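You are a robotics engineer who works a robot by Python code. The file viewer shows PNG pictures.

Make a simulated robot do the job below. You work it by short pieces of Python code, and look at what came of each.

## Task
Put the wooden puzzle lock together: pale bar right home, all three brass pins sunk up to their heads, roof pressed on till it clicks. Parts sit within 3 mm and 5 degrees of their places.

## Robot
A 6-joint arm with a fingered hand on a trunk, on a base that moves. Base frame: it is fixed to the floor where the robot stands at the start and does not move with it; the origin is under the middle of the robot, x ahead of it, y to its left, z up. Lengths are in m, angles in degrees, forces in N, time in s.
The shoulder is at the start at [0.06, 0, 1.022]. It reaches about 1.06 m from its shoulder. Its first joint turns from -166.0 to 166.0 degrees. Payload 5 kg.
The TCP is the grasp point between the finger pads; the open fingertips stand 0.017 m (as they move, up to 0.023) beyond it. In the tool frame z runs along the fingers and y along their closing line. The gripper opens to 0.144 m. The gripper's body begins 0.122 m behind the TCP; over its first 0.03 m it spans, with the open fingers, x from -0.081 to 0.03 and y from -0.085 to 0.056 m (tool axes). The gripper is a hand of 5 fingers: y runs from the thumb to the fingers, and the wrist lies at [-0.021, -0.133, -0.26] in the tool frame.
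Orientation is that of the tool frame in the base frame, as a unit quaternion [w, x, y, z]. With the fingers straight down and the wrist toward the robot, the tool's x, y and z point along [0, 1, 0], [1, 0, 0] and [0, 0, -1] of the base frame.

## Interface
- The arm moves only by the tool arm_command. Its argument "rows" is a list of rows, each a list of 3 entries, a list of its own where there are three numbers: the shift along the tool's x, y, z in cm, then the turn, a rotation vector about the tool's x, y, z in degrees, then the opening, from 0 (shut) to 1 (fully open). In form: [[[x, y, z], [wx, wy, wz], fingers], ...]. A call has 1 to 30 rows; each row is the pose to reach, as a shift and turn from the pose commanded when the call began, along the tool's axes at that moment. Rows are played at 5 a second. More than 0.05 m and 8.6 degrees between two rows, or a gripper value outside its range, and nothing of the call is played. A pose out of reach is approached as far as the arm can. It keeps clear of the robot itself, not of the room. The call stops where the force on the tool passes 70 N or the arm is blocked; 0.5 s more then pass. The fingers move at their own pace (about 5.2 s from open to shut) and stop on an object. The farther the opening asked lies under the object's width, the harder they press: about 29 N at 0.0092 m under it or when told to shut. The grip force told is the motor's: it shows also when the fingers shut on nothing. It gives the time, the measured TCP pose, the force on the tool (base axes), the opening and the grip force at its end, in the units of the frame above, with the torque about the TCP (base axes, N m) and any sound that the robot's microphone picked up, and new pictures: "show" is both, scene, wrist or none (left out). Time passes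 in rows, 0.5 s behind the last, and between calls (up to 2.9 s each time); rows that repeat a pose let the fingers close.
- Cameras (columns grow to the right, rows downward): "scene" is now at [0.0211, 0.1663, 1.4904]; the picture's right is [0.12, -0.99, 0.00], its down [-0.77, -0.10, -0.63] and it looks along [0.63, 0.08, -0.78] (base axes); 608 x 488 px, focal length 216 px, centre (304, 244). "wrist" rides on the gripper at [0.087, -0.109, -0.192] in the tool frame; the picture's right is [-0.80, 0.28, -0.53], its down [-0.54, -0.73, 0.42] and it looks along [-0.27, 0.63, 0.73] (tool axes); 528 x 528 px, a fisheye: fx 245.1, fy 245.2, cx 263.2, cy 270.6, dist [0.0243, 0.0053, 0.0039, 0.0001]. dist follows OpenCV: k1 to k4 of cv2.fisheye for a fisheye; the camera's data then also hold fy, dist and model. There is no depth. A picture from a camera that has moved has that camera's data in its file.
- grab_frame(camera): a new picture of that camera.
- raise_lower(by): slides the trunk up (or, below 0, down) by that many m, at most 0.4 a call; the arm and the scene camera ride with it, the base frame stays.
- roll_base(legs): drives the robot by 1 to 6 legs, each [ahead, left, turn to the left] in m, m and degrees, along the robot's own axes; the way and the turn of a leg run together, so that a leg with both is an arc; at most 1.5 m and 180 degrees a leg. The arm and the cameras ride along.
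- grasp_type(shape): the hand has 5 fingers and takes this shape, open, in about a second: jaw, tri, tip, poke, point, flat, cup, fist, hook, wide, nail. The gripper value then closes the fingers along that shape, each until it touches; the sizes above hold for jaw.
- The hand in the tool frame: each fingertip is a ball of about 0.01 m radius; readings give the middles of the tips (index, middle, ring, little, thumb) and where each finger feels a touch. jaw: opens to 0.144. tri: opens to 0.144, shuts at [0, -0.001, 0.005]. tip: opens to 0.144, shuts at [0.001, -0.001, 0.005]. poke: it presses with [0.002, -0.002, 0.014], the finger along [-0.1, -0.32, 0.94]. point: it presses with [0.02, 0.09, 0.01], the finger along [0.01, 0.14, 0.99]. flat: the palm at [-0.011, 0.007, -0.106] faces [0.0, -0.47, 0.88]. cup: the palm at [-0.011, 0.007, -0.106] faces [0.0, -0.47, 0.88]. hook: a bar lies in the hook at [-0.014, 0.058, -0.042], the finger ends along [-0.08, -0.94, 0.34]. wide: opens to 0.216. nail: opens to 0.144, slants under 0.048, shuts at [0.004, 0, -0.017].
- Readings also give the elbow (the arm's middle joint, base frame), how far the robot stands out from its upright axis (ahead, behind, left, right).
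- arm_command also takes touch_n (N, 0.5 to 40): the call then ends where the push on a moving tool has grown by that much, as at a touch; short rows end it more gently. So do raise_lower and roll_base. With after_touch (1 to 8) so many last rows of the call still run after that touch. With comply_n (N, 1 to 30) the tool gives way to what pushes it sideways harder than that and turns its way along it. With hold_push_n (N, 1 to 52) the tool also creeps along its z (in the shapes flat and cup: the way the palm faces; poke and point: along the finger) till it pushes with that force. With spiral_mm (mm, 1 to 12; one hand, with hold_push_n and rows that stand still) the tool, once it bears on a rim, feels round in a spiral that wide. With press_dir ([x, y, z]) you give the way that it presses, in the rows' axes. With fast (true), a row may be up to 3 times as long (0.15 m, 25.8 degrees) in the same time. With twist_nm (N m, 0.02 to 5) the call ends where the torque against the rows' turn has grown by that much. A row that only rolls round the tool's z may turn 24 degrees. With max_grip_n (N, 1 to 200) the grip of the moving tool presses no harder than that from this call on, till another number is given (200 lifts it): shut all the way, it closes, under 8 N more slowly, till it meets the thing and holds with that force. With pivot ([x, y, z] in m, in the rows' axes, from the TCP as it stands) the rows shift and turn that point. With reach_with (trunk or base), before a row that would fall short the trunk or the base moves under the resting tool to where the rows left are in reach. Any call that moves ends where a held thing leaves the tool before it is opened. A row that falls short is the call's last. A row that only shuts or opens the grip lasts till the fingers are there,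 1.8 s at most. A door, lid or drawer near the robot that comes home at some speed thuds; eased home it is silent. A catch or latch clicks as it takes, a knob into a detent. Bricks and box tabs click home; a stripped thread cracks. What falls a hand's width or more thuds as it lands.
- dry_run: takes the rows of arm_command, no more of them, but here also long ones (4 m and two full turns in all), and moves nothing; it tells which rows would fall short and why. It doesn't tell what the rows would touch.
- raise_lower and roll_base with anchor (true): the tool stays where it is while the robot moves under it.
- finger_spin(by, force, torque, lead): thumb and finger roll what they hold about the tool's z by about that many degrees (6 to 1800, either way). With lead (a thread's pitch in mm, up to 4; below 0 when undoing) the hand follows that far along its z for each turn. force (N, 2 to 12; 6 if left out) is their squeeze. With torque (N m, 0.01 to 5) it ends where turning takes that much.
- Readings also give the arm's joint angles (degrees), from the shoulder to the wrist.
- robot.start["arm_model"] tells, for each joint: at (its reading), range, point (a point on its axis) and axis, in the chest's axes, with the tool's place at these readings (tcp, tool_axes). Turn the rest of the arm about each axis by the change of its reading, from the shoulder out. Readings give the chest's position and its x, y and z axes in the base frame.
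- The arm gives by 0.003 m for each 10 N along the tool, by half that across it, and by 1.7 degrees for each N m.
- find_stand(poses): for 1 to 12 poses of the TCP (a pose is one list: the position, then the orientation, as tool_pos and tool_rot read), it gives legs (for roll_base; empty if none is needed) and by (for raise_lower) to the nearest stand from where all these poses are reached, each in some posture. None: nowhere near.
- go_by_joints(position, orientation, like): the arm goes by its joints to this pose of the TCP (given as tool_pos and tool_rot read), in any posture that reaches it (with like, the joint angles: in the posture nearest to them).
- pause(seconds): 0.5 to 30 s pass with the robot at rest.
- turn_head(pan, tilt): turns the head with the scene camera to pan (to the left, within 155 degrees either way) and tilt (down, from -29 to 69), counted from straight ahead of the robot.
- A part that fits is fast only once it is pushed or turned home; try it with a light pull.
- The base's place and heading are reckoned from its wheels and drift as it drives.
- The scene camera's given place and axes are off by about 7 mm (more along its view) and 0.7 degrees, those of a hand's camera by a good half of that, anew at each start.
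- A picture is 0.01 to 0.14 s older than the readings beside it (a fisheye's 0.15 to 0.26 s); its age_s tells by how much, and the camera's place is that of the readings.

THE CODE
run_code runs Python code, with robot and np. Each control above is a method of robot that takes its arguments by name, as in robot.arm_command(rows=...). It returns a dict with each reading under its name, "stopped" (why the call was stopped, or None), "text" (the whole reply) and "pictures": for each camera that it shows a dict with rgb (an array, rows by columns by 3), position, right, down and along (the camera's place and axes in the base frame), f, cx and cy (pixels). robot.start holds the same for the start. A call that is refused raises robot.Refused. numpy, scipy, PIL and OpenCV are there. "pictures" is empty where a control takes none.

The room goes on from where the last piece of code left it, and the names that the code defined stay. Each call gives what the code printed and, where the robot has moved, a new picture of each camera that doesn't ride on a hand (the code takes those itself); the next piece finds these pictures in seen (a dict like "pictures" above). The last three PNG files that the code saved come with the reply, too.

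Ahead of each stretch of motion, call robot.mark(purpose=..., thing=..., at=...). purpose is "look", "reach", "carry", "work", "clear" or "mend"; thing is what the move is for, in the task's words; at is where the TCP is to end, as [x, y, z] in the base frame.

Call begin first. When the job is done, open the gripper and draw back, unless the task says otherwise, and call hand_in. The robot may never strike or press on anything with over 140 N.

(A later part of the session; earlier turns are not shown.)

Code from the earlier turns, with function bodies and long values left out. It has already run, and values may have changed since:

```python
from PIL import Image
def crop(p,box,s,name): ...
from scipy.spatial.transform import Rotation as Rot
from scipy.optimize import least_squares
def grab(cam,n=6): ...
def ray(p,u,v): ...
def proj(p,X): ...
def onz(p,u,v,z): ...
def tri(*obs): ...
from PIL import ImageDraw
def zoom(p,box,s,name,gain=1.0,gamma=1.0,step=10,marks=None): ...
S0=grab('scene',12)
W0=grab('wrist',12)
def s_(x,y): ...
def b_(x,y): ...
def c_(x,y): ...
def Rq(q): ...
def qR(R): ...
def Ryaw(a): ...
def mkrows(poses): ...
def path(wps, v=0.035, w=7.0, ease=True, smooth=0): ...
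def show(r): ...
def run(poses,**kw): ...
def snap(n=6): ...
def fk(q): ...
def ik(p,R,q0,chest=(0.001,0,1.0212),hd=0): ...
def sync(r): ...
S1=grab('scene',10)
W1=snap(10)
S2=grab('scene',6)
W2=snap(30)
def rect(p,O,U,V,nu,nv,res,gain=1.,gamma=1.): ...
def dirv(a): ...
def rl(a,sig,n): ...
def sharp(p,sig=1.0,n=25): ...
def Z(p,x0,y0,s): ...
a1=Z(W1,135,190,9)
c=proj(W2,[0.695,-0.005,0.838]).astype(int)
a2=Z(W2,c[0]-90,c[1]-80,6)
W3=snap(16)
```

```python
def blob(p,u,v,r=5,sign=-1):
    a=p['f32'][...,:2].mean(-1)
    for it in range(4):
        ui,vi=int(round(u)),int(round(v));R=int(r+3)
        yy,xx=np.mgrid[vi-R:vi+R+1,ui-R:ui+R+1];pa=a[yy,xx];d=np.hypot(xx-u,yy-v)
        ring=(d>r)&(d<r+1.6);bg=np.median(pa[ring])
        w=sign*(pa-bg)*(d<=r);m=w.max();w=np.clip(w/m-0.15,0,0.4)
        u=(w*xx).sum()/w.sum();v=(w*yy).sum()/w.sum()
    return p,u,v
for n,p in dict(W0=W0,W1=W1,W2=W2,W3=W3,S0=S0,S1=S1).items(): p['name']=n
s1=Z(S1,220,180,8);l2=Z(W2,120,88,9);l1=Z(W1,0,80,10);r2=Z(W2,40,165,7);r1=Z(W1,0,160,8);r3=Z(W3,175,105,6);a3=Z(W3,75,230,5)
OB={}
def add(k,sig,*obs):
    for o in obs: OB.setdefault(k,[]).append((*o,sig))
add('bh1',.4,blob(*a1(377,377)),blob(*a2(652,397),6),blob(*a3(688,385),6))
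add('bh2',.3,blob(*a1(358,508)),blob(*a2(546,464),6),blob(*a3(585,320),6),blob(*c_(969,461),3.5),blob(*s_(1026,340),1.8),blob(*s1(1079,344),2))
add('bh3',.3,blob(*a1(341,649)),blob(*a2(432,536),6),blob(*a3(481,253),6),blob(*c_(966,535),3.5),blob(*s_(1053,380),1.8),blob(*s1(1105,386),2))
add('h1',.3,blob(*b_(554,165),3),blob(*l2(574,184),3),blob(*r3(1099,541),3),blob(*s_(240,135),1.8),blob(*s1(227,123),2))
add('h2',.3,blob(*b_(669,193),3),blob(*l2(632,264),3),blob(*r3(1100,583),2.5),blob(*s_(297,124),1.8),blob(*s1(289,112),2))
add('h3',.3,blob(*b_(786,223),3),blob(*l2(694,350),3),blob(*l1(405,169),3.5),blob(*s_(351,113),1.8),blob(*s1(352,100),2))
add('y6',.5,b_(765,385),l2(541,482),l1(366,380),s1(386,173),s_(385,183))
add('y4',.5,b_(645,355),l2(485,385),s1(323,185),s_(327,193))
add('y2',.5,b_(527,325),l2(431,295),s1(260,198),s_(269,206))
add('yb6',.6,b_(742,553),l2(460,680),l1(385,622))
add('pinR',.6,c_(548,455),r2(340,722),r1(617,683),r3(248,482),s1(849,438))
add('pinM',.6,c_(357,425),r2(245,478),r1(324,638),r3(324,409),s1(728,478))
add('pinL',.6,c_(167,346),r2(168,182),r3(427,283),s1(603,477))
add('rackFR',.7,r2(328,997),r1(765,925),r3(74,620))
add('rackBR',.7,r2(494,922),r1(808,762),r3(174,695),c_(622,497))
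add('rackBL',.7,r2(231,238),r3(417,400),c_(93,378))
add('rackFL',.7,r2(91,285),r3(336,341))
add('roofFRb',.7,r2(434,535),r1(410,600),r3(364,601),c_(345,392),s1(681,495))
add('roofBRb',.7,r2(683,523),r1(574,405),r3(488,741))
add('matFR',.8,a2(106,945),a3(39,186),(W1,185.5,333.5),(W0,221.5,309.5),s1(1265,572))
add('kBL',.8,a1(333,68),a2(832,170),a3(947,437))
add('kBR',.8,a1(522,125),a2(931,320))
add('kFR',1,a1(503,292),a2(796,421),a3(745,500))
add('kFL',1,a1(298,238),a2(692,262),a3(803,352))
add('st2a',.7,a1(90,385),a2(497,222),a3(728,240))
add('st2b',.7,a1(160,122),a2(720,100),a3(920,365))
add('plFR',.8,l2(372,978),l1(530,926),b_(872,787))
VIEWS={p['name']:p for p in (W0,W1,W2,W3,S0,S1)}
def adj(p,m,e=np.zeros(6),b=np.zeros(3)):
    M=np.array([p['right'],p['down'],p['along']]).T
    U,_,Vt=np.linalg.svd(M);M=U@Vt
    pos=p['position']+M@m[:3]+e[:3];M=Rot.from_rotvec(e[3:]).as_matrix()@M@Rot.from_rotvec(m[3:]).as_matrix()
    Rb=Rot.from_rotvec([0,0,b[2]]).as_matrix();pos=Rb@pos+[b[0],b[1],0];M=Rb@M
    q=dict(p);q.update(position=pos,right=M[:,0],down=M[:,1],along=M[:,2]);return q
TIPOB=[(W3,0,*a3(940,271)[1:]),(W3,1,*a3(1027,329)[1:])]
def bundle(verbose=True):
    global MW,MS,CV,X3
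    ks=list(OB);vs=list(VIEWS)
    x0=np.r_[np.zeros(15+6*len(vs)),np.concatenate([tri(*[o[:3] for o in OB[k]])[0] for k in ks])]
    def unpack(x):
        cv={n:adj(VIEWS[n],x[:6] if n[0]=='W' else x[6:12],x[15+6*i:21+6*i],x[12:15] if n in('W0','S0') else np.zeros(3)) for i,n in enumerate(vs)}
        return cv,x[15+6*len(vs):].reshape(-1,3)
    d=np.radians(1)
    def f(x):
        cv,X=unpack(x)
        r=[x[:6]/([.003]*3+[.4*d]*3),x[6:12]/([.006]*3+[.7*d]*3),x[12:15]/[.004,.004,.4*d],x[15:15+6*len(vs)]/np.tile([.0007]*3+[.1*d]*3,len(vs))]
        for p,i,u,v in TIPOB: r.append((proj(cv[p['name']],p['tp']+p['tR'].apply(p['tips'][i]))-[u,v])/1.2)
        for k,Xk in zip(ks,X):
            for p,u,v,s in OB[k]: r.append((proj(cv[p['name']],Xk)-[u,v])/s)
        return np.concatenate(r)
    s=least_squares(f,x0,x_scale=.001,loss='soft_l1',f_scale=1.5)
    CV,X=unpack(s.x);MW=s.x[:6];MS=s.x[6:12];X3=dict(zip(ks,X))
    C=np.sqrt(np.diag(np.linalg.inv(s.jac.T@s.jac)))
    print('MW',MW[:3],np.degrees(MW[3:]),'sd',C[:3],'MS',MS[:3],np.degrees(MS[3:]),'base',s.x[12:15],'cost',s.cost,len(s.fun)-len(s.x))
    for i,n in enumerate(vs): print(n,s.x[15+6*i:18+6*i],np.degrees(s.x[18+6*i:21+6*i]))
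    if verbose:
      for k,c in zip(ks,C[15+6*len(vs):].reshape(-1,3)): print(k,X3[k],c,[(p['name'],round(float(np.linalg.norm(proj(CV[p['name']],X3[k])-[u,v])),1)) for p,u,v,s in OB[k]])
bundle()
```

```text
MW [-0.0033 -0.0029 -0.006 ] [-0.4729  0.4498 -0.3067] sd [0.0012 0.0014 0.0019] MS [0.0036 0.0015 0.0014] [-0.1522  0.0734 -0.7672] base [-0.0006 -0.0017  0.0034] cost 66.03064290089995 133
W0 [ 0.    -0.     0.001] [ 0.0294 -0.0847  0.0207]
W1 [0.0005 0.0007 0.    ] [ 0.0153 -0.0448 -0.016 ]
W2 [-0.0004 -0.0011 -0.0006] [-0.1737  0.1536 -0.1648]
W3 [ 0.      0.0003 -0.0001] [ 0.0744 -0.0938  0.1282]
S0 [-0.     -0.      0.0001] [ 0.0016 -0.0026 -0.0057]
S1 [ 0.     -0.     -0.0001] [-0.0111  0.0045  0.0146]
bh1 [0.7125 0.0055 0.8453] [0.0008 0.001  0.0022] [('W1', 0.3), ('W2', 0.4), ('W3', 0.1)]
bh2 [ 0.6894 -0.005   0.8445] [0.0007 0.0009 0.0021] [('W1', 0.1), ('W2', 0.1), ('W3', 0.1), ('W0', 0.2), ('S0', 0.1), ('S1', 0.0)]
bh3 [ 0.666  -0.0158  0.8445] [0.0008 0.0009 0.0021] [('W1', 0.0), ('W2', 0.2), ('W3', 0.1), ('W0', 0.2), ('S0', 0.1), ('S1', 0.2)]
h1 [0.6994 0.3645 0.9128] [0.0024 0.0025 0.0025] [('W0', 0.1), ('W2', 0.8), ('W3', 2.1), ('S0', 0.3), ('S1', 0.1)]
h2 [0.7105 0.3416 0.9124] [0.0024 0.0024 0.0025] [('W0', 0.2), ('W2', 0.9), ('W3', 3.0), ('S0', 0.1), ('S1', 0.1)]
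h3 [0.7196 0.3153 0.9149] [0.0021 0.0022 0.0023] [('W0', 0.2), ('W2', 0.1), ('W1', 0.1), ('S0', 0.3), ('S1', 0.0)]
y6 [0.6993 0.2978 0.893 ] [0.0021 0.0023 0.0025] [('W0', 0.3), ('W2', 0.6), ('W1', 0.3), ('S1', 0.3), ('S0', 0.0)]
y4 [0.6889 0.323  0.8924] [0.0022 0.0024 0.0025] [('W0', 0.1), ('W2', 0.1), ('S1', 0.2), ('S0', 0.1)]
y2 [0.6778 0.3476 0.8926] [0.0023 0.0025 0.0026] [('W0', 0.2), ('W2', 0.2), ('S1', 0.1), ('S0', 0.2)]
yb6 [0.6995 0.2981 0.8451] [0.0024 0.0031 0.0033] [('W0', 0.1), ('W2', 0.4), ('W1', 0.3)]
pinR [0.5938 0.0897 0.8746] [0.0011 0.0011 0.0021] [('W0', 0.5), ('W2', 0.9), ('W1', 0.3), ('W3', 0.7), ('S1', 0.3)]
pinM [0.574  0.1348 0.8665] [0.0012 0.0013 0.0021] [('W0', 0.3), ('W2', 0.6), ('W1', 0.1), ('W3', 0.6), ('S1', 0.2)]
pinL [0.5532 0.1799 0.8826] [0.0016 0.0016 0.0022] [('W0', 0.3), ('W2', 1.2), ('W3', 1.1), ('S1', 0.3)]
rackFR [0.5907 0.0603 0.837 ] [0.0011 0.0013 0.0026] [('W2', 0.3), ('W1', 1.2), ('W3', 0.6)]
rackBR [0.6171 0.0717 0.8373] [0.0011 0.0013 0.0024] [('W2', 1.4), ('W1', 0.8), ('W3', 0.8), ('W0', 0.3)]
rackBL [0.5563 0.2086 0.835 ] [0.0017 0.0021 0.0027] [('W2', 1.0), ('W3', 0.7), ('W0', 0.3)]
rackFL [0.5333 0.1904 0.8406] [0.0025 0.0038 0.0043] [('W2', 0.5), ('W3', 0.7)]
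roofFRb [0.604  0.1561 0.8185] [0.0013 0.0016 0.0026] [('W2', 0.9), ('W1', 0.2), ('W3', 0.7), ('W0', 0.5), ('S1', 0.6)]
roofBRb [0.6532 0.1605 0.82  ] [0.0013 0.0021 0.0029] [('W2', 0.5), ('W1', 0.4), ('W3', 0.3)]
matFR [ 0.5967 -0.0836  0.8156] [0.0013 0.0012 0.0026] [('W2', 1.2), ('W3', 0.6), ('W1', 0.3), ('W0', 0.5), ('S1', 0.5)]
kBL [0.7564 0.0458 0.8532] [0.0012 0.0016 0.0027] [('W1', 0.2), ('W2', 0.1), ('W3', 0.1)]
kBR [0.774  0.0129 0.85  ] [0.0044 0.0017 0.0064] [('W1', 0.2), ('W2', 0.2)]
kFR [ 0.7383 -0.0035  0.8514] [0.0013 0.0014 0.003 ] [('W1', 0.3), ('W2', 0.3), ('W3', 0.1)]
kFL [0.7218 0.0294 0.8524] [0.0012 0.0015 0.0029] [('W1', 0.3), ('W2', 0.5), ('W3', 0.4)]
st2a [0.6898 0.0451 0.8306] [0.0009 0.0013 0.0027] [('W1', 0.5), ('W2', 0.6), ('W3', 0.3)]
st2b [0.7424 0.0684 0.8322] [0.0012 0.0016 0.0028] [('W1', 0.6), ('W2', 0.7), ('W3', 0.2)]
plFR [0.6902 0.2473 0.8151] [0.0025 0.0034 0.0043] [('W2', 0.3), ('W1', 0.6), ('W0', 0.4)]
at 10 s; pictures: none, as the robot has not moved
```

```python
for k in('h1','h2'): print([(o[0]['name'],round(o[1],2),round(o[2],2)) for o in OB[k]],proj(CV['W3'],X3[k]))
print(r3(1099,541)[1:],r3(1100,583)[1:],l2(574,184)[1:],l2(632,264)[1:])
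OB['h1'][2]=(*r3(1099,541),.4);OB['h2'][2]=(*r3(1100,583),.4)
bundle()
print([proj(CV['W3'],W3['tp']+W3['tR'].apply(W3['tips'][i]))-[u,v] for p,i,u,v in TIPOB])
```

```text
[('W0', np.float64(85.06), np.float64(131.04)), ('W2', np.float64(183.44), np.float64(108.0)), ('W3', np.float64(357.73), np.float64(194.57)), ('S0', np.float64(276.38), np.float64(199.44)), ('S1', np.float64(248.0), np.float64(194.95))] [357.6159 192.5044]
[('W0', np.float64(96.26), np.float64(133.99)), ('W2', np.float64(189.72), np.float64(116.8)), ('W3', np.float64(358.0), np.float64(202.22)), ('S0', np.float64(282.29), np.float64(198.42)), ('S1', np.float64(255.55), np.float64(193.48))] [357.7786 199.1784]
(357.66666666666663, 194.66666666666669) (357.83333333333337, 201.66666666666669) (183.27777777777777, 107.94444444444444) (189.72222222222223, 116.83333333333333)
MW [-0.0029 -0.0026 -0.0067] [-0.4278  0.3642 -0.292 ] sd [0.0012 0.0014 0.0019] MS [0.0035 0.0018 0.002 ] [-0.1293  0.058  -0.6417] base [-0.0005 -0.0014  0.0025] cost 55.65841233052316 133
W0 [ 0.     -0.      0.0008] [ 0.0247 -0.0674  0.014 ]
W1 [ 0.0004  0.0006 -0.    ] [ 0.0132 -0.0324 -0.0245]
W2 [-0.0004 -0.0009 -0.0005] [-0.141   0.1196 -0.0702]
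W3 [ 0.      0.0004 -0.    ] [ 0.0742 -0.0703  0.0741]
S0 [-0. -0.  0.] [ 0.0005 -0.0019 -0.0009]
S1 [ 0.     -0.     -0.0001] [-0.0087  0.0036  0.0089]
bh1 [0.7127 0.0058 0.8445] [0.0008 0.001  0.0022] [('W1', 0.4), ('W2', 0.4), ('W3', 0.1)]
bh2 [ 0.6894 -0.0049  0.8439] [0.0007 0.0009 0.002 ] [('W1', 0.1), ('W2', 0.1), ('W3', 0.1), ('W0', 0.2), ('S0', 0.1), ('S1', 0.0)]
bh3 [ 0.6658 -0.0157  0.844 ] [0.0008 0.0008 0.002 ] [('W1', 0.1), ('W2', 0.2), ('W3', 0.1), ('W0', 0.2), ('S0', 0.1), ('S1', 0.2)]
h1 [0.6975 0.3631 0.915 ] [0.0022 0.0024 0.0024] [('W0', 0.1), ('W2', 0.5), ('W3', 3.5), ('S0', 0.2), ('S1', 0.1)]
h2 [0.7083 0.3402 0.9146] [0.0021 0.0023 0.0023] [('W0', 0.2), ('W2', 0.5), ('W3', 4.0), ('S0', 0.1), ('S1', 0.1)]
h3 [0.7183 0.3146 0.9163] [0.002  0.0021 0.0022] [('W0', 0.2), ('W2', 0.1), ('W1', 0.1), ('S0', 0.2), ('S1', 0.0)]
y6 [0.6981 0.2973 0.8943] [0.002  0.0022 0.0024] [('W0', 0.3), ('W2', 0.6), ('W1', 0.2), ('S1', 0.3), ('S0', 0.0)]
y4 [0.6876 0.3223 0.8939] [0.0021 0.0023 0.0025] [('W0', 0.0), ('W2', 0.1), ('S1', 0.2), ('S0', 0.1)]
y2 [0.6765 0.3469 0.8941] [0.0022 0.0024 0.0025] [('W0', 0.2), ('W2', 0.2), ('S1', 0.1), ('S0', 0.2)]
yb6 [0.6983 0.2977 0.8464] [0.0023 0.003  0.0033] [('W0', 0.1), ('W2', 0.4), ('W1', 0.3)]
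pinR [0.5934 0.09   0.8746] [0.001  0.0011 0.0021] [('W0', 0.5), ('W2', 0.8), ('W1', 0.3), ('W3', 0.6), ('S1', 0.2)]
pinM [0.5734 0.1351 0.8665] [0.0012 0.0013 0.0021] [('W0', 0.3), ('W2', 0.4), ('W1', 0.1), ('W3', 0.4), ('S1', 0.2)]
pinL [0.5527 0.1801 0.8829] [0.0015 0.0015 0.0021] [('W0', 0.3), ('W2', 0.9), ('W3', 0.9), ('S1', 0.3)]
rackFR [0.5902 0.0605 0.8367] [0.0011 0.0012 0.0026] [('W2', 0.2), ('W1', 1.2), ('W3', 0.7)]
rackBR [0.6168 0.072  0.837 ] [0.001  0.0012 0.0024] [('W2', 1.3), ('W1', 0.7), ('W3', 0.7), ('W0', 0.2)]
rackBL [0.5557 0.209  0.8352] [0.0016 0.002  0.0026] [('W2', 0.7), ('W3', 0.5), ('W0', 0.3)]
rackFL [0.5321 0.1916 0.8398] [0.0024 0.0037 0.0042] [('W2', 0.3), ('W3', 0.5)]
roofFRb [0.6035 0.1565 0.8185] [0.0013 0.0015 0.0025] [('W2', 0.7), ('W1', 0.2), ('W3', 0.5), ('W0', 0.5), ('S1', 0.4)]
roofBRb [0.6529 0.1614 0.8194] [0.0012 0.002  0.0029] [('W2', 0.4), ('W1', 0.3), ('W3', 0.2)]
matFR [ 0.5963 -0.0838  0.8152] [0.0013 0.0011 0.0025] [('W2', 1.0), ('W3', 0.5), ('W1', 0.4), ('W0', 0.5), ('S1', 0.3)]
kBL [0.7567 0.0464 0.8524] [0.0012 0.0015 0.0027] [('W1', 0.3), ('W2', 0.2), ('W3', 0.1)]
kBR [0.7743 0.0133 0.8495] [0.0044 0.0016 0.0063] [('W1', 0.1), ('W2', 0.1)]
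kFR [ 0.7386 -0.0033  0.8506] [0.0013 0.0013 0.0029] [('W1', 0.3), ('W2', 0.3), ('W3', 0.1)]
kFL [0.722  0.0298 0.8517] [0.0012 0.0014 0.0029] [('W1', 0.2), ('W2', 0.5), ('W3', 0.4)]
st2a [0.6898 0.0455 0.8299] [0.0009 0.0012 0.0026] [('W1', 0.5), ('W2', 0.5), ('W3', 0.3)]
st2b [0.7426 0.069  0.8313] [0.0011 0.0016 0.0028] [('W1', 0.6), ('W2', 0.6), ('W3', 0.2)]
plFR [0.6891 0.2473 0.8162] [0.0024 0.0034 0.0042] [('W2', 0.3), ('W1', 0.6), ('W0', 0.4)]
[array([0.4777, 0.0223]), array([-0.0457, -0.2082])]
at 10 s; pictures: none, as the robot has not moved
```

```python
del OB['h1'][2];OB['h2'][2]=(*r3(1099,541),.4);add('h3',.4,r3(1100,583))
bundle()
zoom(W3,(320,165,375,220),16,'a.png',2,0.9,marks=[proj(CV['W3'],X3[k]) for k in('h1','h2','h3','y6','y4','y2','yb6')])
```

```text
MW [-0.0016 -0.0014 -0.0081] [-0.2525  0.1413 -0.1503] sd [0.0011 0.0013 0.0018] MS [0.0037 0.0025 0.0031] [-0.0337 -0.0123 -0.2737] base [-0.0006 -0.0005 -0.0001] cost 20.08050826337638 133
W0 [-0.0001 -0.      0.0005] [ 0.0092 -0.0234 -0.0071]
W1 [ 0.0003  0.0003 -0.0002] [ 0.0073  0.0065 -0.0645]
W2 [-0.0006 -0.0006 -0.0003] [-0.0609  0.0346  0.1168]
W3 [0.     0.0005 0.0002] [ 0.0507 -0.0088 -0.0312]
S0 [ 0.0001  0.     -0.    ] [-0.0006 -0.0023  0.0137]
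S1 [-0.     -0.0001 -0.    ] [-0.0027  0.0026 -0.0093]
bh1 [0.713  0.0063 0.8432] [0.0008 0.0009 0.0021] [('W1', 0.4), ('W2', 0.3), ('W3', 0.1)]
bh2 [ 0.6894 -0.0046  0.8428] [0.0007 0.0008 0.002 ] [('W1', 0.1), ('W2', 0.1), ('W3', 0.1), ('W0', 0.2), ('S0', 0.2), ('S1', 0.0)]
bh3 [ 0.6656 -0.0156  0.843 ] [0.0007 0.0008 0.0019] [('W1', 0.1), ('W2', 0.2), ('W3', 0.1), ('W0', 0.1), ('S0', 0.1), ('S1', 0.1)]
h1 [0.694  0.3601 0.9203] [0.002  0.0021 0.0021] [('W0', 0.1), ('W2', 0.1), ('S0', 0.1), ('S1', 0.1)]
h2 [0.7048 0.3374 0.9197] [0.0018 0.002  0.0019] [('W0', 0.1), ('W2', 0.1), ('W3', 0.1), ('S0', 0.0), ('S1', 0.0)]
h3 [0.7157 0.313  0.9202] [0.0017 0.0019 0.0019] [('W0', 0.1), ('W2', 0.0), ('W1', 0.0), ('S0', 0.2), ('S1', 0.1), ('W3', 0.0)]
y6 [0.6957 0.296  0.8981] [0.0018 0.0021 0.0022] [('W0', 0.3), ('W2', 0.5), ('W1', 0.2), ('S1', 0.2), ('S0', 0.1)]
y4 [0.6852 0.3208 0.8979] [0.0019 0.0022 0.0023] [('W0', 0.0), ('W2', 0.1), ('S1', 0.1), ('S0', 0.1)]
y2 [0.6741 0.3451 0.8984] [0.002  0.0023 0.0023] [('W0', 0.1), ('W2', 0.2), ('S1', 0.1), ('S0', 0.2)]
yb6 [0.696  0.2969 0.8502] [0.0021 0.0029 0.0031] [('W0', 0.1), ('W2', 0.3), ('W1', 0.2)]
pinR [0.5925 0.0905 0.8748] [0.0009 0.001  0.002 ] [('W0', 0.4), ('W2', 0.4), ('W1', 0.4), ('W3', 0.5), ('S1', 0.2)]
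pinM [0.5723 0.1358 0.8671] [0.0011 0.0012 0.002 ] [('W0', 0.3), ('W2', 0.1), ('W1', 0.1), ('W3', 0.1), ('S1', 0.2)]
pinL [0.5517 0.1806 0.8841] [0.0013 0.0015 0.002 ] [('W0', 0.3), ('W2', 0.3), ('W3', 0.4), ('S1', 0.4)]
rackFR [0.5892 0.061  0.8363] [0.001  0.0012 0.0025] [('W2', 0.2), ('W1', 1.0), ('W3', 0.9)]
rackBR [0.6161 0.0727 0.8367] [0.001  0.0012 0.0023] [('W2', 1.1), ('W1', 0.7), ('W3', 0.6), ('W0', 0.1)]
rackBL [0.5545 0.2099 0.8361] [0.0015 0.0019 0.0025] [('W2', 0.2), ('W3', 0.2), ('W0', 0.1)]
rackFL [0.5294 0.1946 0.8384] [0.0023 0.0037 0.0042] [('W2', 0.1), ('W3', 0.1)]
roofFRb [0.6025 0.1574 0.8189] [0.0012 0.0015 0.0024] [('W2', 0.4), ('W1', 0.3), ('W3', 0.1), ('W0', 0.6), ('S1', 0.2)]
roofBRb [0.6523 0.1634 0.8185] [0.0012 0.0019 0.0028] [('W2', 0.1), ('W1', 0.4), ('W3', 0.3)]
matFR [ 0.5954 -0.0841  0.8144] [0.0012 0.0011 0.0024] [('W2', 0.7), ('W3', 0.4), ('W1', 0.5), ('W0', 0.6), ('S1', 0.3)]
kBL [0.7576 0.0474 0.8508] [0.0012 0.0015 0.0027] [('W1', 0.4), ('W2', 0.4), ('W3', 0.1)]
kBR [0.7746 0.014  0.8489] [0.0043 0.0016 0.0062] [('W1', 0.0), ('W2', 0.0)]
kFR [ 0.7392 -0.0028  0.8491] [0.0012 0.0013 0.0029] [('W1', 0.2), ('W2', 0.2), ('W3', 0.0)]
kFL [0.7224 0.0305 0.8504] [0.0012 0.0014 0.0028] [('W1', 0.1), ('W2', 0.4), ('W3', 0.4)]
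st2a [0.6898 0.0464 0.8287] [0.0009 0.0012 0.0025] [('W1', 0.4), ('W2', 0.4), ('W3', 0.2)]
st2b [0.7432 0.0703 0.8297] [0.0011 0.0015 0.0027] [('W1', 0.5), ('W2', 0.8), ('W3', 0.3)]
plFR [0.6871 0.247  0.8195] [0.0023 0.0033 0.0041] [('W2', 0.3), ('W1', 0.6), ('W0', 0.5)]
at 10 s; pictures: a.png
```

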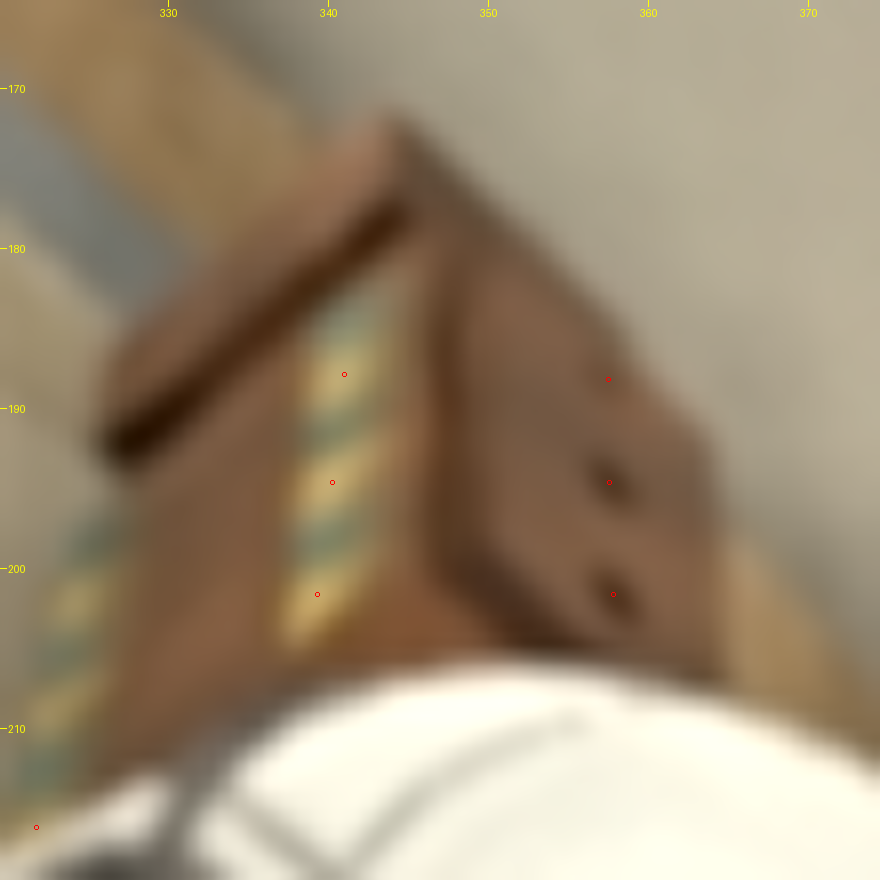

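```python
import inspect
PRW=np.array([.003,.003,.008]);
def bundle(verbose=True):
    global MW,MS,CV,X3
    ks=list(OB);vs=list(VIEWS)
    x0=np.r_[np.zeros(15+6*len(vs)),np.concatenate([tri(*[o[:3] for o in OB[k]])[0] for k in ks])]
    def unpack(x):
        cv={n:adj(VIEWS[n],x[:6] if n[0]=='W' else x[6:12],x[15+6*i:21+6*i],x[12:15] if n in('W0','S0') else np.zeros(3)) for i,n in enumerate(vs)}
        return cv,x[15+6*len(vs):].reshape(-1,3)
    d=np.radians(1)
    def f(x):
        cv,X=unpack(x)
        r=[x[:6]/np.r_[PRW,[.4*d]*3],x[6:12]/([.006,.006,.012]+[.7*d]*3),x[12:15]/[.004,.004,.4*d],x[15:15+6*len(vs)]/np.tile([.0007]*3+[.1*d]*3,len(vs))]
        for p,i,u,v in TIPOB: r.append((proj(cv[p['name']],p['tp']+p['tR'].apply(p['tips'][i]))-[u,v])/1.0)
        for k,Xk in zip(ks,X):
            for p,u,v,s in OB[k]: r.append((proj(cv[p['name']],Xk)-[u,v])/s)
        return np.concatenate(r)
    s=least_squares(f,x0,x_scale=.001,loss='soft_l1',f_scale=1.5)
    CV,X=unpack(s.x);MW=s.x[:6];MS=s.x[6:12];X3=dict(zip(ks,X))
    C=np.sqrt(np.diag(np.linalg.inv(s.jac.T@s.jac)))
    print('MW',MW[:3],np.degrees(MW[3:]),'sd',C[:3],'MS',MS[:3],np.degrees(MS[3:]),'base',s.x[12:15],'cost',s.cost,len(s.fun)-len(s.x))
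    for i,n in enumerate(vs): print(n,s.x[15+6*i:18+6*i],np.degrees(s.x[18+6*i:21+6*i]))
    for k,c in zip(ks,C[15+6*len(vs):].reshape(-1,3)):
        if verbose is True or k in verbose: print(k,X3[k],c,[(p['name'],round(float(np.linalg.norm(proj(CV[p['name']],X3[k])-[u,v])),1)) for p,u,v,s in OB[k]])
bundle(['bh1','bh2','bh3','h1','h2','h3','kBL','kBR','kFL','kFR','roofFRb'])
def rectg(p,O,U,V,nu,nv,res,gain=1.,gamma=1.,step=0.01,lines=()):
    im=Image.fromarray(rect(p,O,U,V,nu,nv,res,gain,gamma));d=ImageDraw.Draw(im)
    A=np.arange(np.ceil(nu[0]/step),nu[1]/step)*step;B=np.arange(np.ceil(nv[0]/step),nv[1]/step)*step
    for a in A:
        x=(a-nu[0])/res;d.text((x-6,0),'%d'%round(a*1000),fill='yellow')
        for b in B:
            y=(nv[1]-b)/res;d.line([x-2,y,x+2,y],fill='cyan');d.line([x,y-2,x,y+2],fill='cyan')
    for b in B: d.text((0,(nv[1]-b)/res-5),'%d'%round(b*1000),fill='yellow')
    for L in lines: d.line([((a-nu[0])/res,(nv[1]-b)/res) for a,b in L],fill='red')
    return np.array(im)
d=X3['bh1']-X3['bh3'];ab=np.degrees(np.arctan2(d[1],d[0]));d=X3['h1']-X3['h3'];al=np.degrees(np.arctan2(d[1],d[0]));d=X3['y2']-X3['y6'];print(ab,al,np.degrees(np.arctan2(d[1],d[0])))
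ez=np.array([0,0,1.])
ims=[rectg(CV[n],X3['bh2']+ez*dz,dirv(ab),dirv(ab+90),(-0.095,0.095),(-0.024,0.024),0.00016,1.4,0.9) for n,dz in (('W2',0),('W3',0),('W2',.008),('W3',.008))]
Image.fromarray(np.vstack(ims)).save('a.png')
for k,v in {'tTF':(l2(616,549),l1(474,396)),'tTB':(l2(735,546),l1(549,320)),'tBF':(l2(571,659),l1(476,527)),'tBB':(l2(685,654),l1(548,443)),'hFRb':(l2(474,743),l1(444,664),b_(792,587)),'hBRb':(l2(698,716),l1(580,500)),'hBRt':(l2(840,436),l1(584,155))}.items():
    X,e=tri(*[(CV[p['name']],u,w) for p,u,w in v]);print(k,X,e,(X-X3['h2'])@dirv(al),(X-X3['h2'])@dirv(al-90))
ims=[rectg(CV[n],X3['h2']-0.046*dirv(al),dirv(al-90),ez,(-0.04,0.04),(-0.1,0.01),0.00015,1.8,0.8) for n in ('W1','W2')]
Image.fromarray(np.hstack(ims)).save('b.png')
```

```text
MW [-0.0015 -0.0016 -0.0089] [-0.2838  0.168  -0.1276] sd [0.0011 0.0012 0.0018] MS [0.0035 0.0025 0.0027] [-0.0063  0.0041 -0.2361] base [-0.0006 -0.0004 -0.0003] cost 18.060907473414183 133
W0 [-0.0001 -0.      0.0004] [ 0.0088 -0.0229 -0.0101]
W1 [ 0.0003  0.0002 -0.0002] [-0.0001  0.0068 -0.0757]
W2 [-0.0006 -0.0006 -0.0003] [-0.0648  0.032   0.1165]
W3 [-0.0001  0.0006  0.0001] [ 0.0475  0.0019 -0.0217]
S0 [ 0.  0. -0.] [ 0.0001 -0.0007  0.0162]
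S1 [-0.0001 -0.0001  0.    ] [-0.0031  0.0005 -0.0125]
bh1 [0.7128 0.0061 0.8437] [0.0007 0.0009 0.002 ] [('W1', 0.4), ('W2', 0.3), ('W3', 0.1)]
bh2 [ 0.6892 -0.0048  0.8433] [0.0007 0.0008 0.0018] [('W1', 0.1), ('W2', 0.1), ('W3', 0.1), ('W0', 0.1), ('S0', 0.2), ('S1', 0.0)]
bh3 [ 0.6655 -0.0157  0.8435] [0.0007 0.0008 0.0018] [('W1', 0.1), ('W2', 0.2), ('W3', 0.1), ('W0', 0.1), ('S0', 0.1), ('S1', 0.1)]
h1 [0.694  0.3599 0.921 ] [0.0019 0.0022 0.0019] [('W0', 0.1), ('W2', 0.1), ('S0', 0.1), ('S1', 0.1)]
h2 [0.7049 0.3372 0.9204] [0.0017 0.0021 0.0018] [('W0', 0.1), ('W2', 0.1), ('W3', 0.1), ('S0', 0.0), ('S1', 0.0)]
h3 [0.7158 0.3127 0.9208] [0.0016 0.002  0.0018] [('W0', 0.1), ('W2', 0.0), ('W1', 0.0), ('S0', 0.2), ('S1', 0.1), ('W3', 0.0)]
roofFRb [0.6024 0.1573 0.8195] [0.0012 0.0015 0.0023] [('W2', 0.4), ('W1', 0.3), ('W3', 0.1), ('W0', 0.6), ('S1', 0.2)]
kBL [0.7576 0.0472 0.8514] [0.0012 0.0015 0.0026] [('W1', 0.4), ('W2', 0.4), ('W3', 0.1)]
kBR [0.7746 0.0137 0.8495] [0.0043 0.0016 0.0062] [('W1', 0.0), ('W2', 0.0)]
kFR [ 0.7391 -0.003   0.8496] [0.0012 0.0013 0.0028] [('W1', 0.2), ('W2', 0.2), ('W3', 0.0)]
kFL [0.7223 0.0303 0.851 ] [0.0011 0.0014 0.0027] [('W1', 0.1), ('W2', 0.4), ('W3', 0.4)]
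24.71036356023148 114.76174742865219 113.76968929582985
tTF [0.7108 0.2883 0.8925] [0.0003, 0.0003] -0.04695131224702781 -0.01505920399170672
tTB [0.7344 0.2997 0.891 ] [0.0003, 0.0003] -0.04641014037524213 0.011125539512597891
tBF [0.7128 0.2919 0.864 ] [0.0001, 0.0001] -0.04446897898843835 -0.011809949872488871
tBB [0.736  0.3019 0.8637] [0.0005, 0.0005] -0.04511026179832439 0.013436873273367414
hFRb [0.6997 0.2846 0.8465] [0.0003, 0.0003, 0.0002] -0.045647106109902275 -0.02675854890551208
hBRb [0.7456 0.3057 0.8455] [0.0001, 0.0001] -0.04572436573256955 0.023831604211324346
hBRt [0.7436 0.3034 0.917 ] [0.0005, 0.0005] -0.04689146287186995 0.020986642591349813
at 10 s; pictures: a.png, b.png
```

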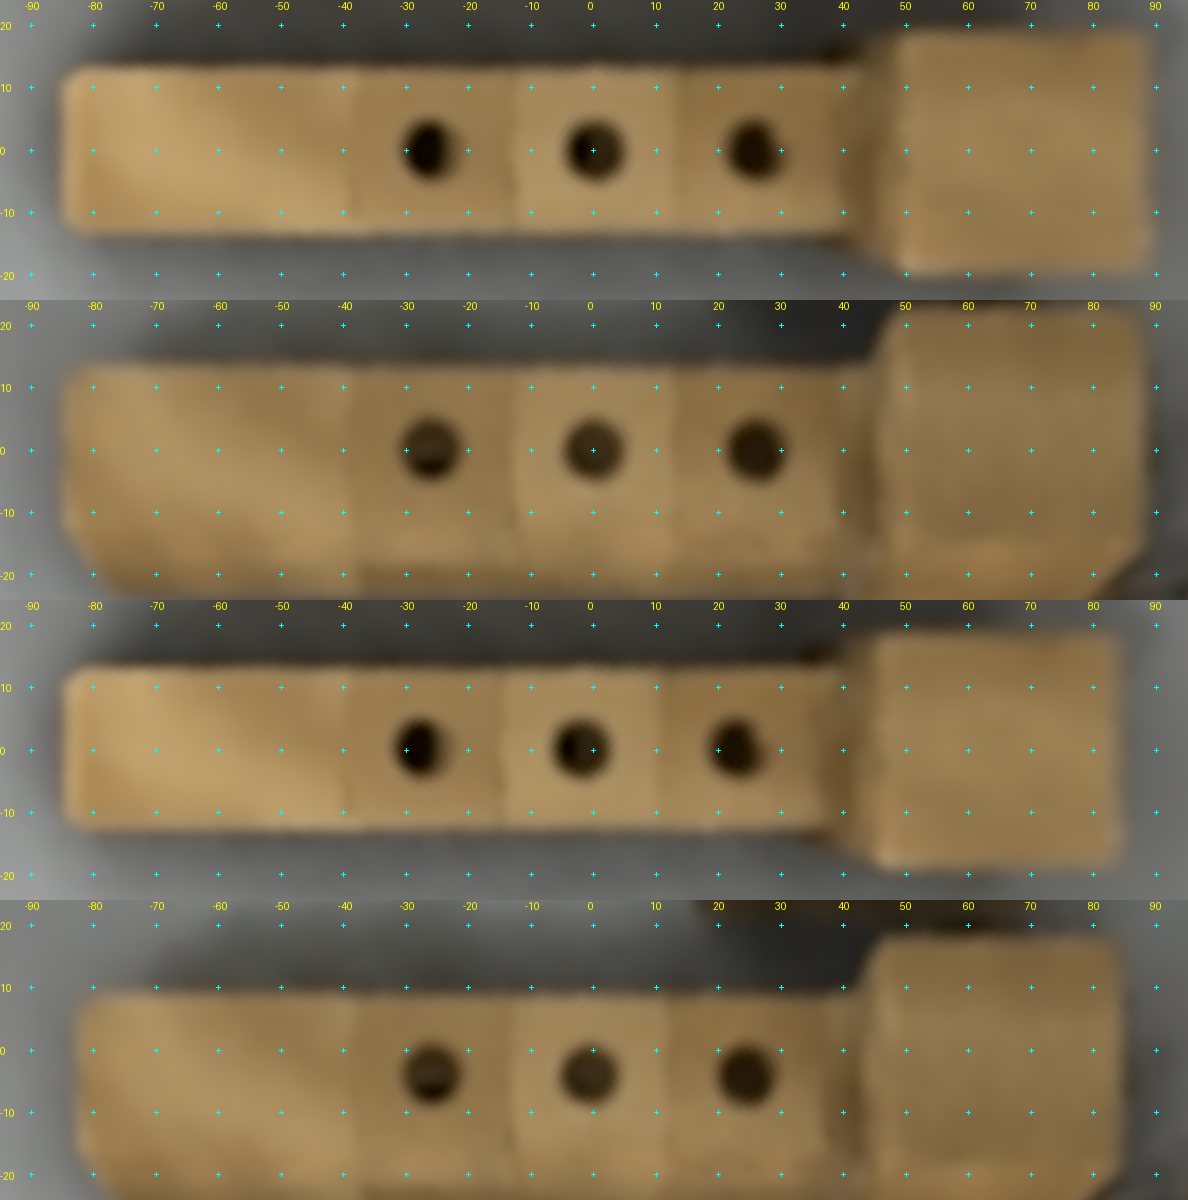

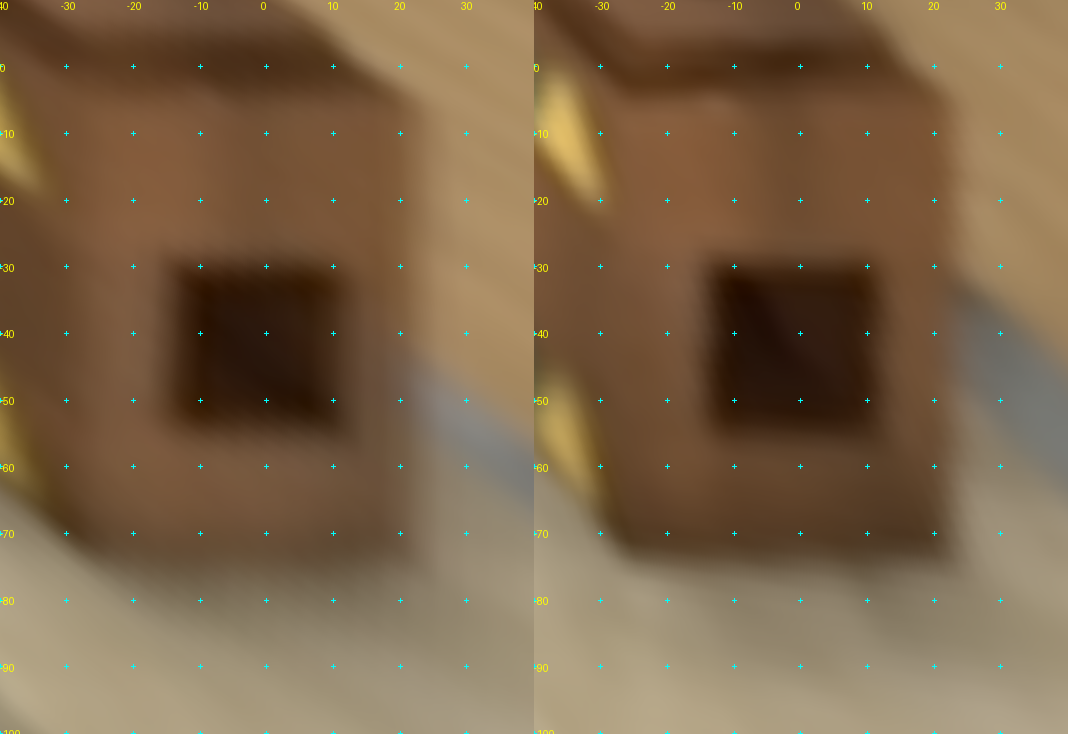

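```python
G=X3['bh2']+0.0675*dirv(ab);G[2]=0.842;print(G)
robot.mark(purpose='reach',thing='pale bar',at=G.tolist())
Rg=Ryaw(ab+90)
r=run([(G+[0.002,0,0.034],Rg,.34),(G+[0,0,0.027],Rg,.34),(G+[0,0,0.018],Rg,.34),(G+[0,0,0.009],Rg,.34),(G+[0,0,0.003],Rg,.34),(G,Rg,.34)],touch_n=5)
W4=snap(8)
zoom(W4,(100,230,330,420),5,'b.png',1.4,0.9)
```

```text
[0.7506 0.0234 0.842 ]
t 12.4 stop None pos [0.7494, 0.0223, 0.8421] ypr [114.82  -0.16   0.2 ] F [-0.1, -0.4, 0.8] T [-0.01, 0.0, 0.01] w 0.0483 gf 0.0
  tips [[0.0117, 0.034, 0.0056], [-0.0123, 0.0345, 0.0062], [-0.0355, -0.0105, -0.0775], [-0.051, -0.0123, -0.088], [-0.0002, -0.0361, 0.0053]] J [2.6, 36.2, 0.0, 69.0, -5.5, 114.4, -158.8]
   joints allow a turn about the tool's z of [90.0, -10.0]
at 12 s; pictures: scene, b.png
```

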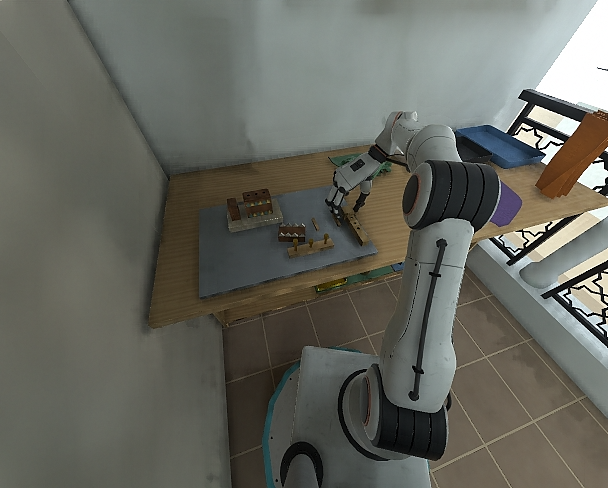

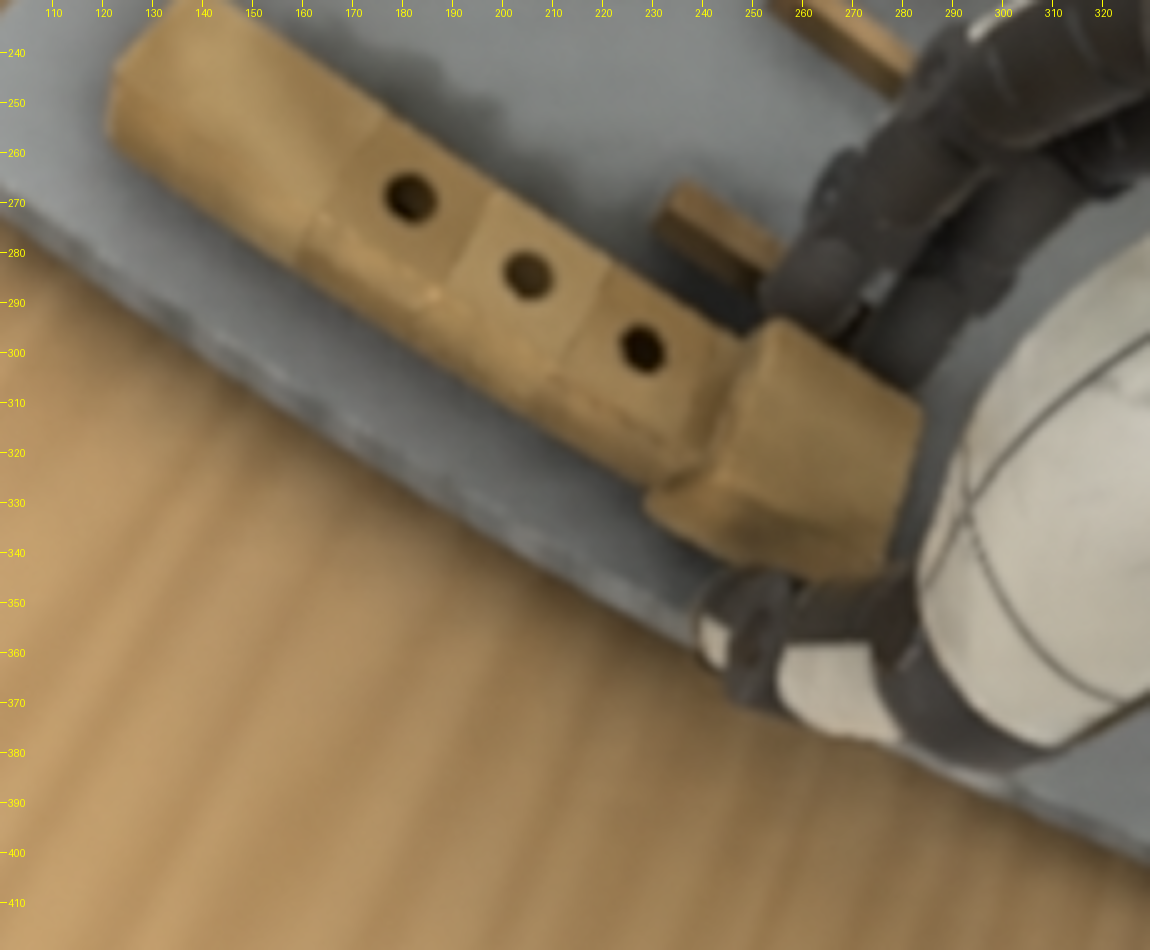

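```python
def reg(p,n): p['name']=n;VIEWS[n]=p;return p
reg(W4,'W4');a4=Z(W4,100,230,5)
add('bh1',.4,blob(*a4(643,349),7));add('bh2',.3,blob(*a4(528,275),7));add('bh3',.3,blob(*a4(411,198),7))
G=G+0.0007*dirv(ab)
robot.mark(purpose='reach',thing='pale bar',at=G.tolist())
r=run([(G,Rg,.17),(G,Rg,.17)])
W5=snap(6)
print(r['text'])
zoom(W5,(100,210,330,400),5,'b.png',1.4,0.9)
```

```text
t 13.7 stop None pos [0.7495, 0.0223, 0.8422] ypr [114.82  -0.14   0.09] F [0.3, -0.6, -0.2] T [0.01, 0.01, -0.04] w 0.0337 gf 29.0
  tips [[0.0129, 0.027, 0.0051], [-0.0127, 0.0269, 0.005], [-0.0358, -0.0102, -0.088], [-0.0506, -0.0092, -0.0967], [-0.0003, -0.0258, 0.0036]] J [2.6, 36.2, 0.0, 69.1, -5.4, 114.3, -158.8]
   touch [[0.0128, 0.0201, 0.0047], [-0.0122, 0.0202, 0.0045], None, None, [-0.0005, -0.0178, 0.0038]]
   joints allow a turn about the tool's z of [90.0, -10.0]
t: 13.7
tool_pos: [0.7495, 0.0223, 0.8422]
tool_rot: [-0.001, -0.215, 0.977, 0.001]
contact_force: [0.3, -0.6, -0.2]
torque: [0.01, 0.01, -0.04]
grip_width: 0.0337
grasp_force: 29.0
shape: tri
fingertips: [[0.0129, 0.027, 0.0051], [-0.0127, 0.0269, 0.005], [-0.0358, -0.0102, -0.088], [-0.0506, -0.0092, -0.0967], [-0.0003, -0.0258, 0.0036]]
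touch: [[0.0128, 0.0201, 0.0047], [-0.0122, 0.0202, 0.0045], -, -, [-0.0005, -0.0178, 0.0038]]
joint angles: [2.6, 36.2, 0.0, 69.1, -5.4, 114.3, -158.8]
elbow: [0.417, -0.0703, 1.1724]
joints allow a turn about the tool's z of: [90.0, -10.0]
trunk travel left (down, up): [-0.321, 0.269]
robot x, y, heading: [0.1208, -0.0614, 0.1]
stands out: [0.777, 0.319, 0.319, 0.319]
chest position: [0.12, -0.0603, 0.9108]
chest axes: [[1.0, 0.0002, -0.0015], [-0.0002, 1.0, -0.0005], [0.0015, 0.0005, 1.0]]
head pan, tilt: [7.1, 50.8]
at 14 s; pictures: scene, b.png
```

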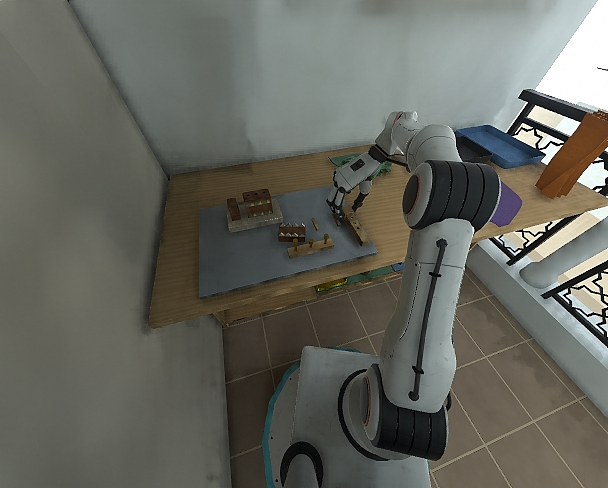

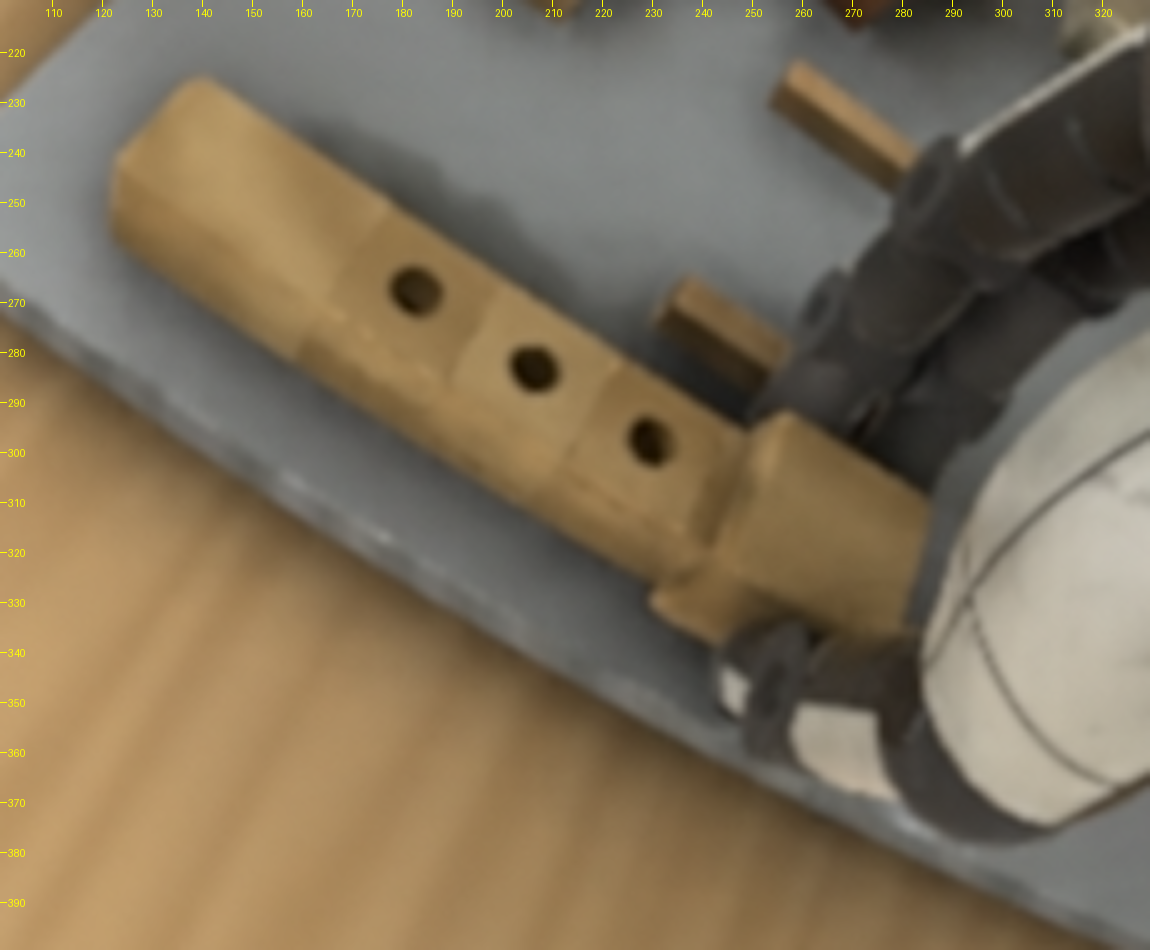

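```python
al=114.7
P1=X3['h2']-(0.045+0.152+0.012)*dirv(al)-0.002*dirv(al-90);P1[2]=0.890
robot.mark(purpose='carry',thing='pale bar',at=P1.tolist())
ps=path([(G+[0,0,0.035],Rg,.17),(G+[0.012,0.015,0.062],Ryaw(100),.17),(P1+[0,-0.012,0.014],Ryaw(36),.17),(P1,Ryaw(al-90),.17)],v=0.02,w=6.5,smooth=1.0)
r=run(ps)
W6=snap(16);S6=grab('scene',8)
zoom(W6,(0,0,528,528),2,'a.png',1.3,0.9,step=50)
zoom(W6,(100,210,330,400),5,'b.png',1.4,0.9)
zoom(W6,(20,130,190,290),7,'c.png',1.7,0.85)
```

```text
t 17.7 stop None pos [0.7907, 0.1454, 0.8909] ypr [24.59  0.03  0.25] F [0.1, 0.7, 0.3] T [-0.01, -0.02, 0.02] w 0.034 gf 29.5
  tips [[0.0122, 0.0263, 0.0051], [-0.0131, 0.0274, 0.0045], [-0.0364, -0.0065, -0.0933], [-0.0528, -0.0082, -0.1009], [0.0011, -0.0272, 0.0035]] J [-14.6, 12.4, 0.0, 96.7, 0.5, 40.4, -27.0]
   touch [[0.0119, 0.02, 0.0045], [-0.0118, 0.0199, 0.005], None, None, [-0.0002, -0.0182, 0.004]]
   joints allow a turn about the tool's z of [130.0, -100.0]
at 18 s; pictures: scene, a.png, b.png, c.png
```

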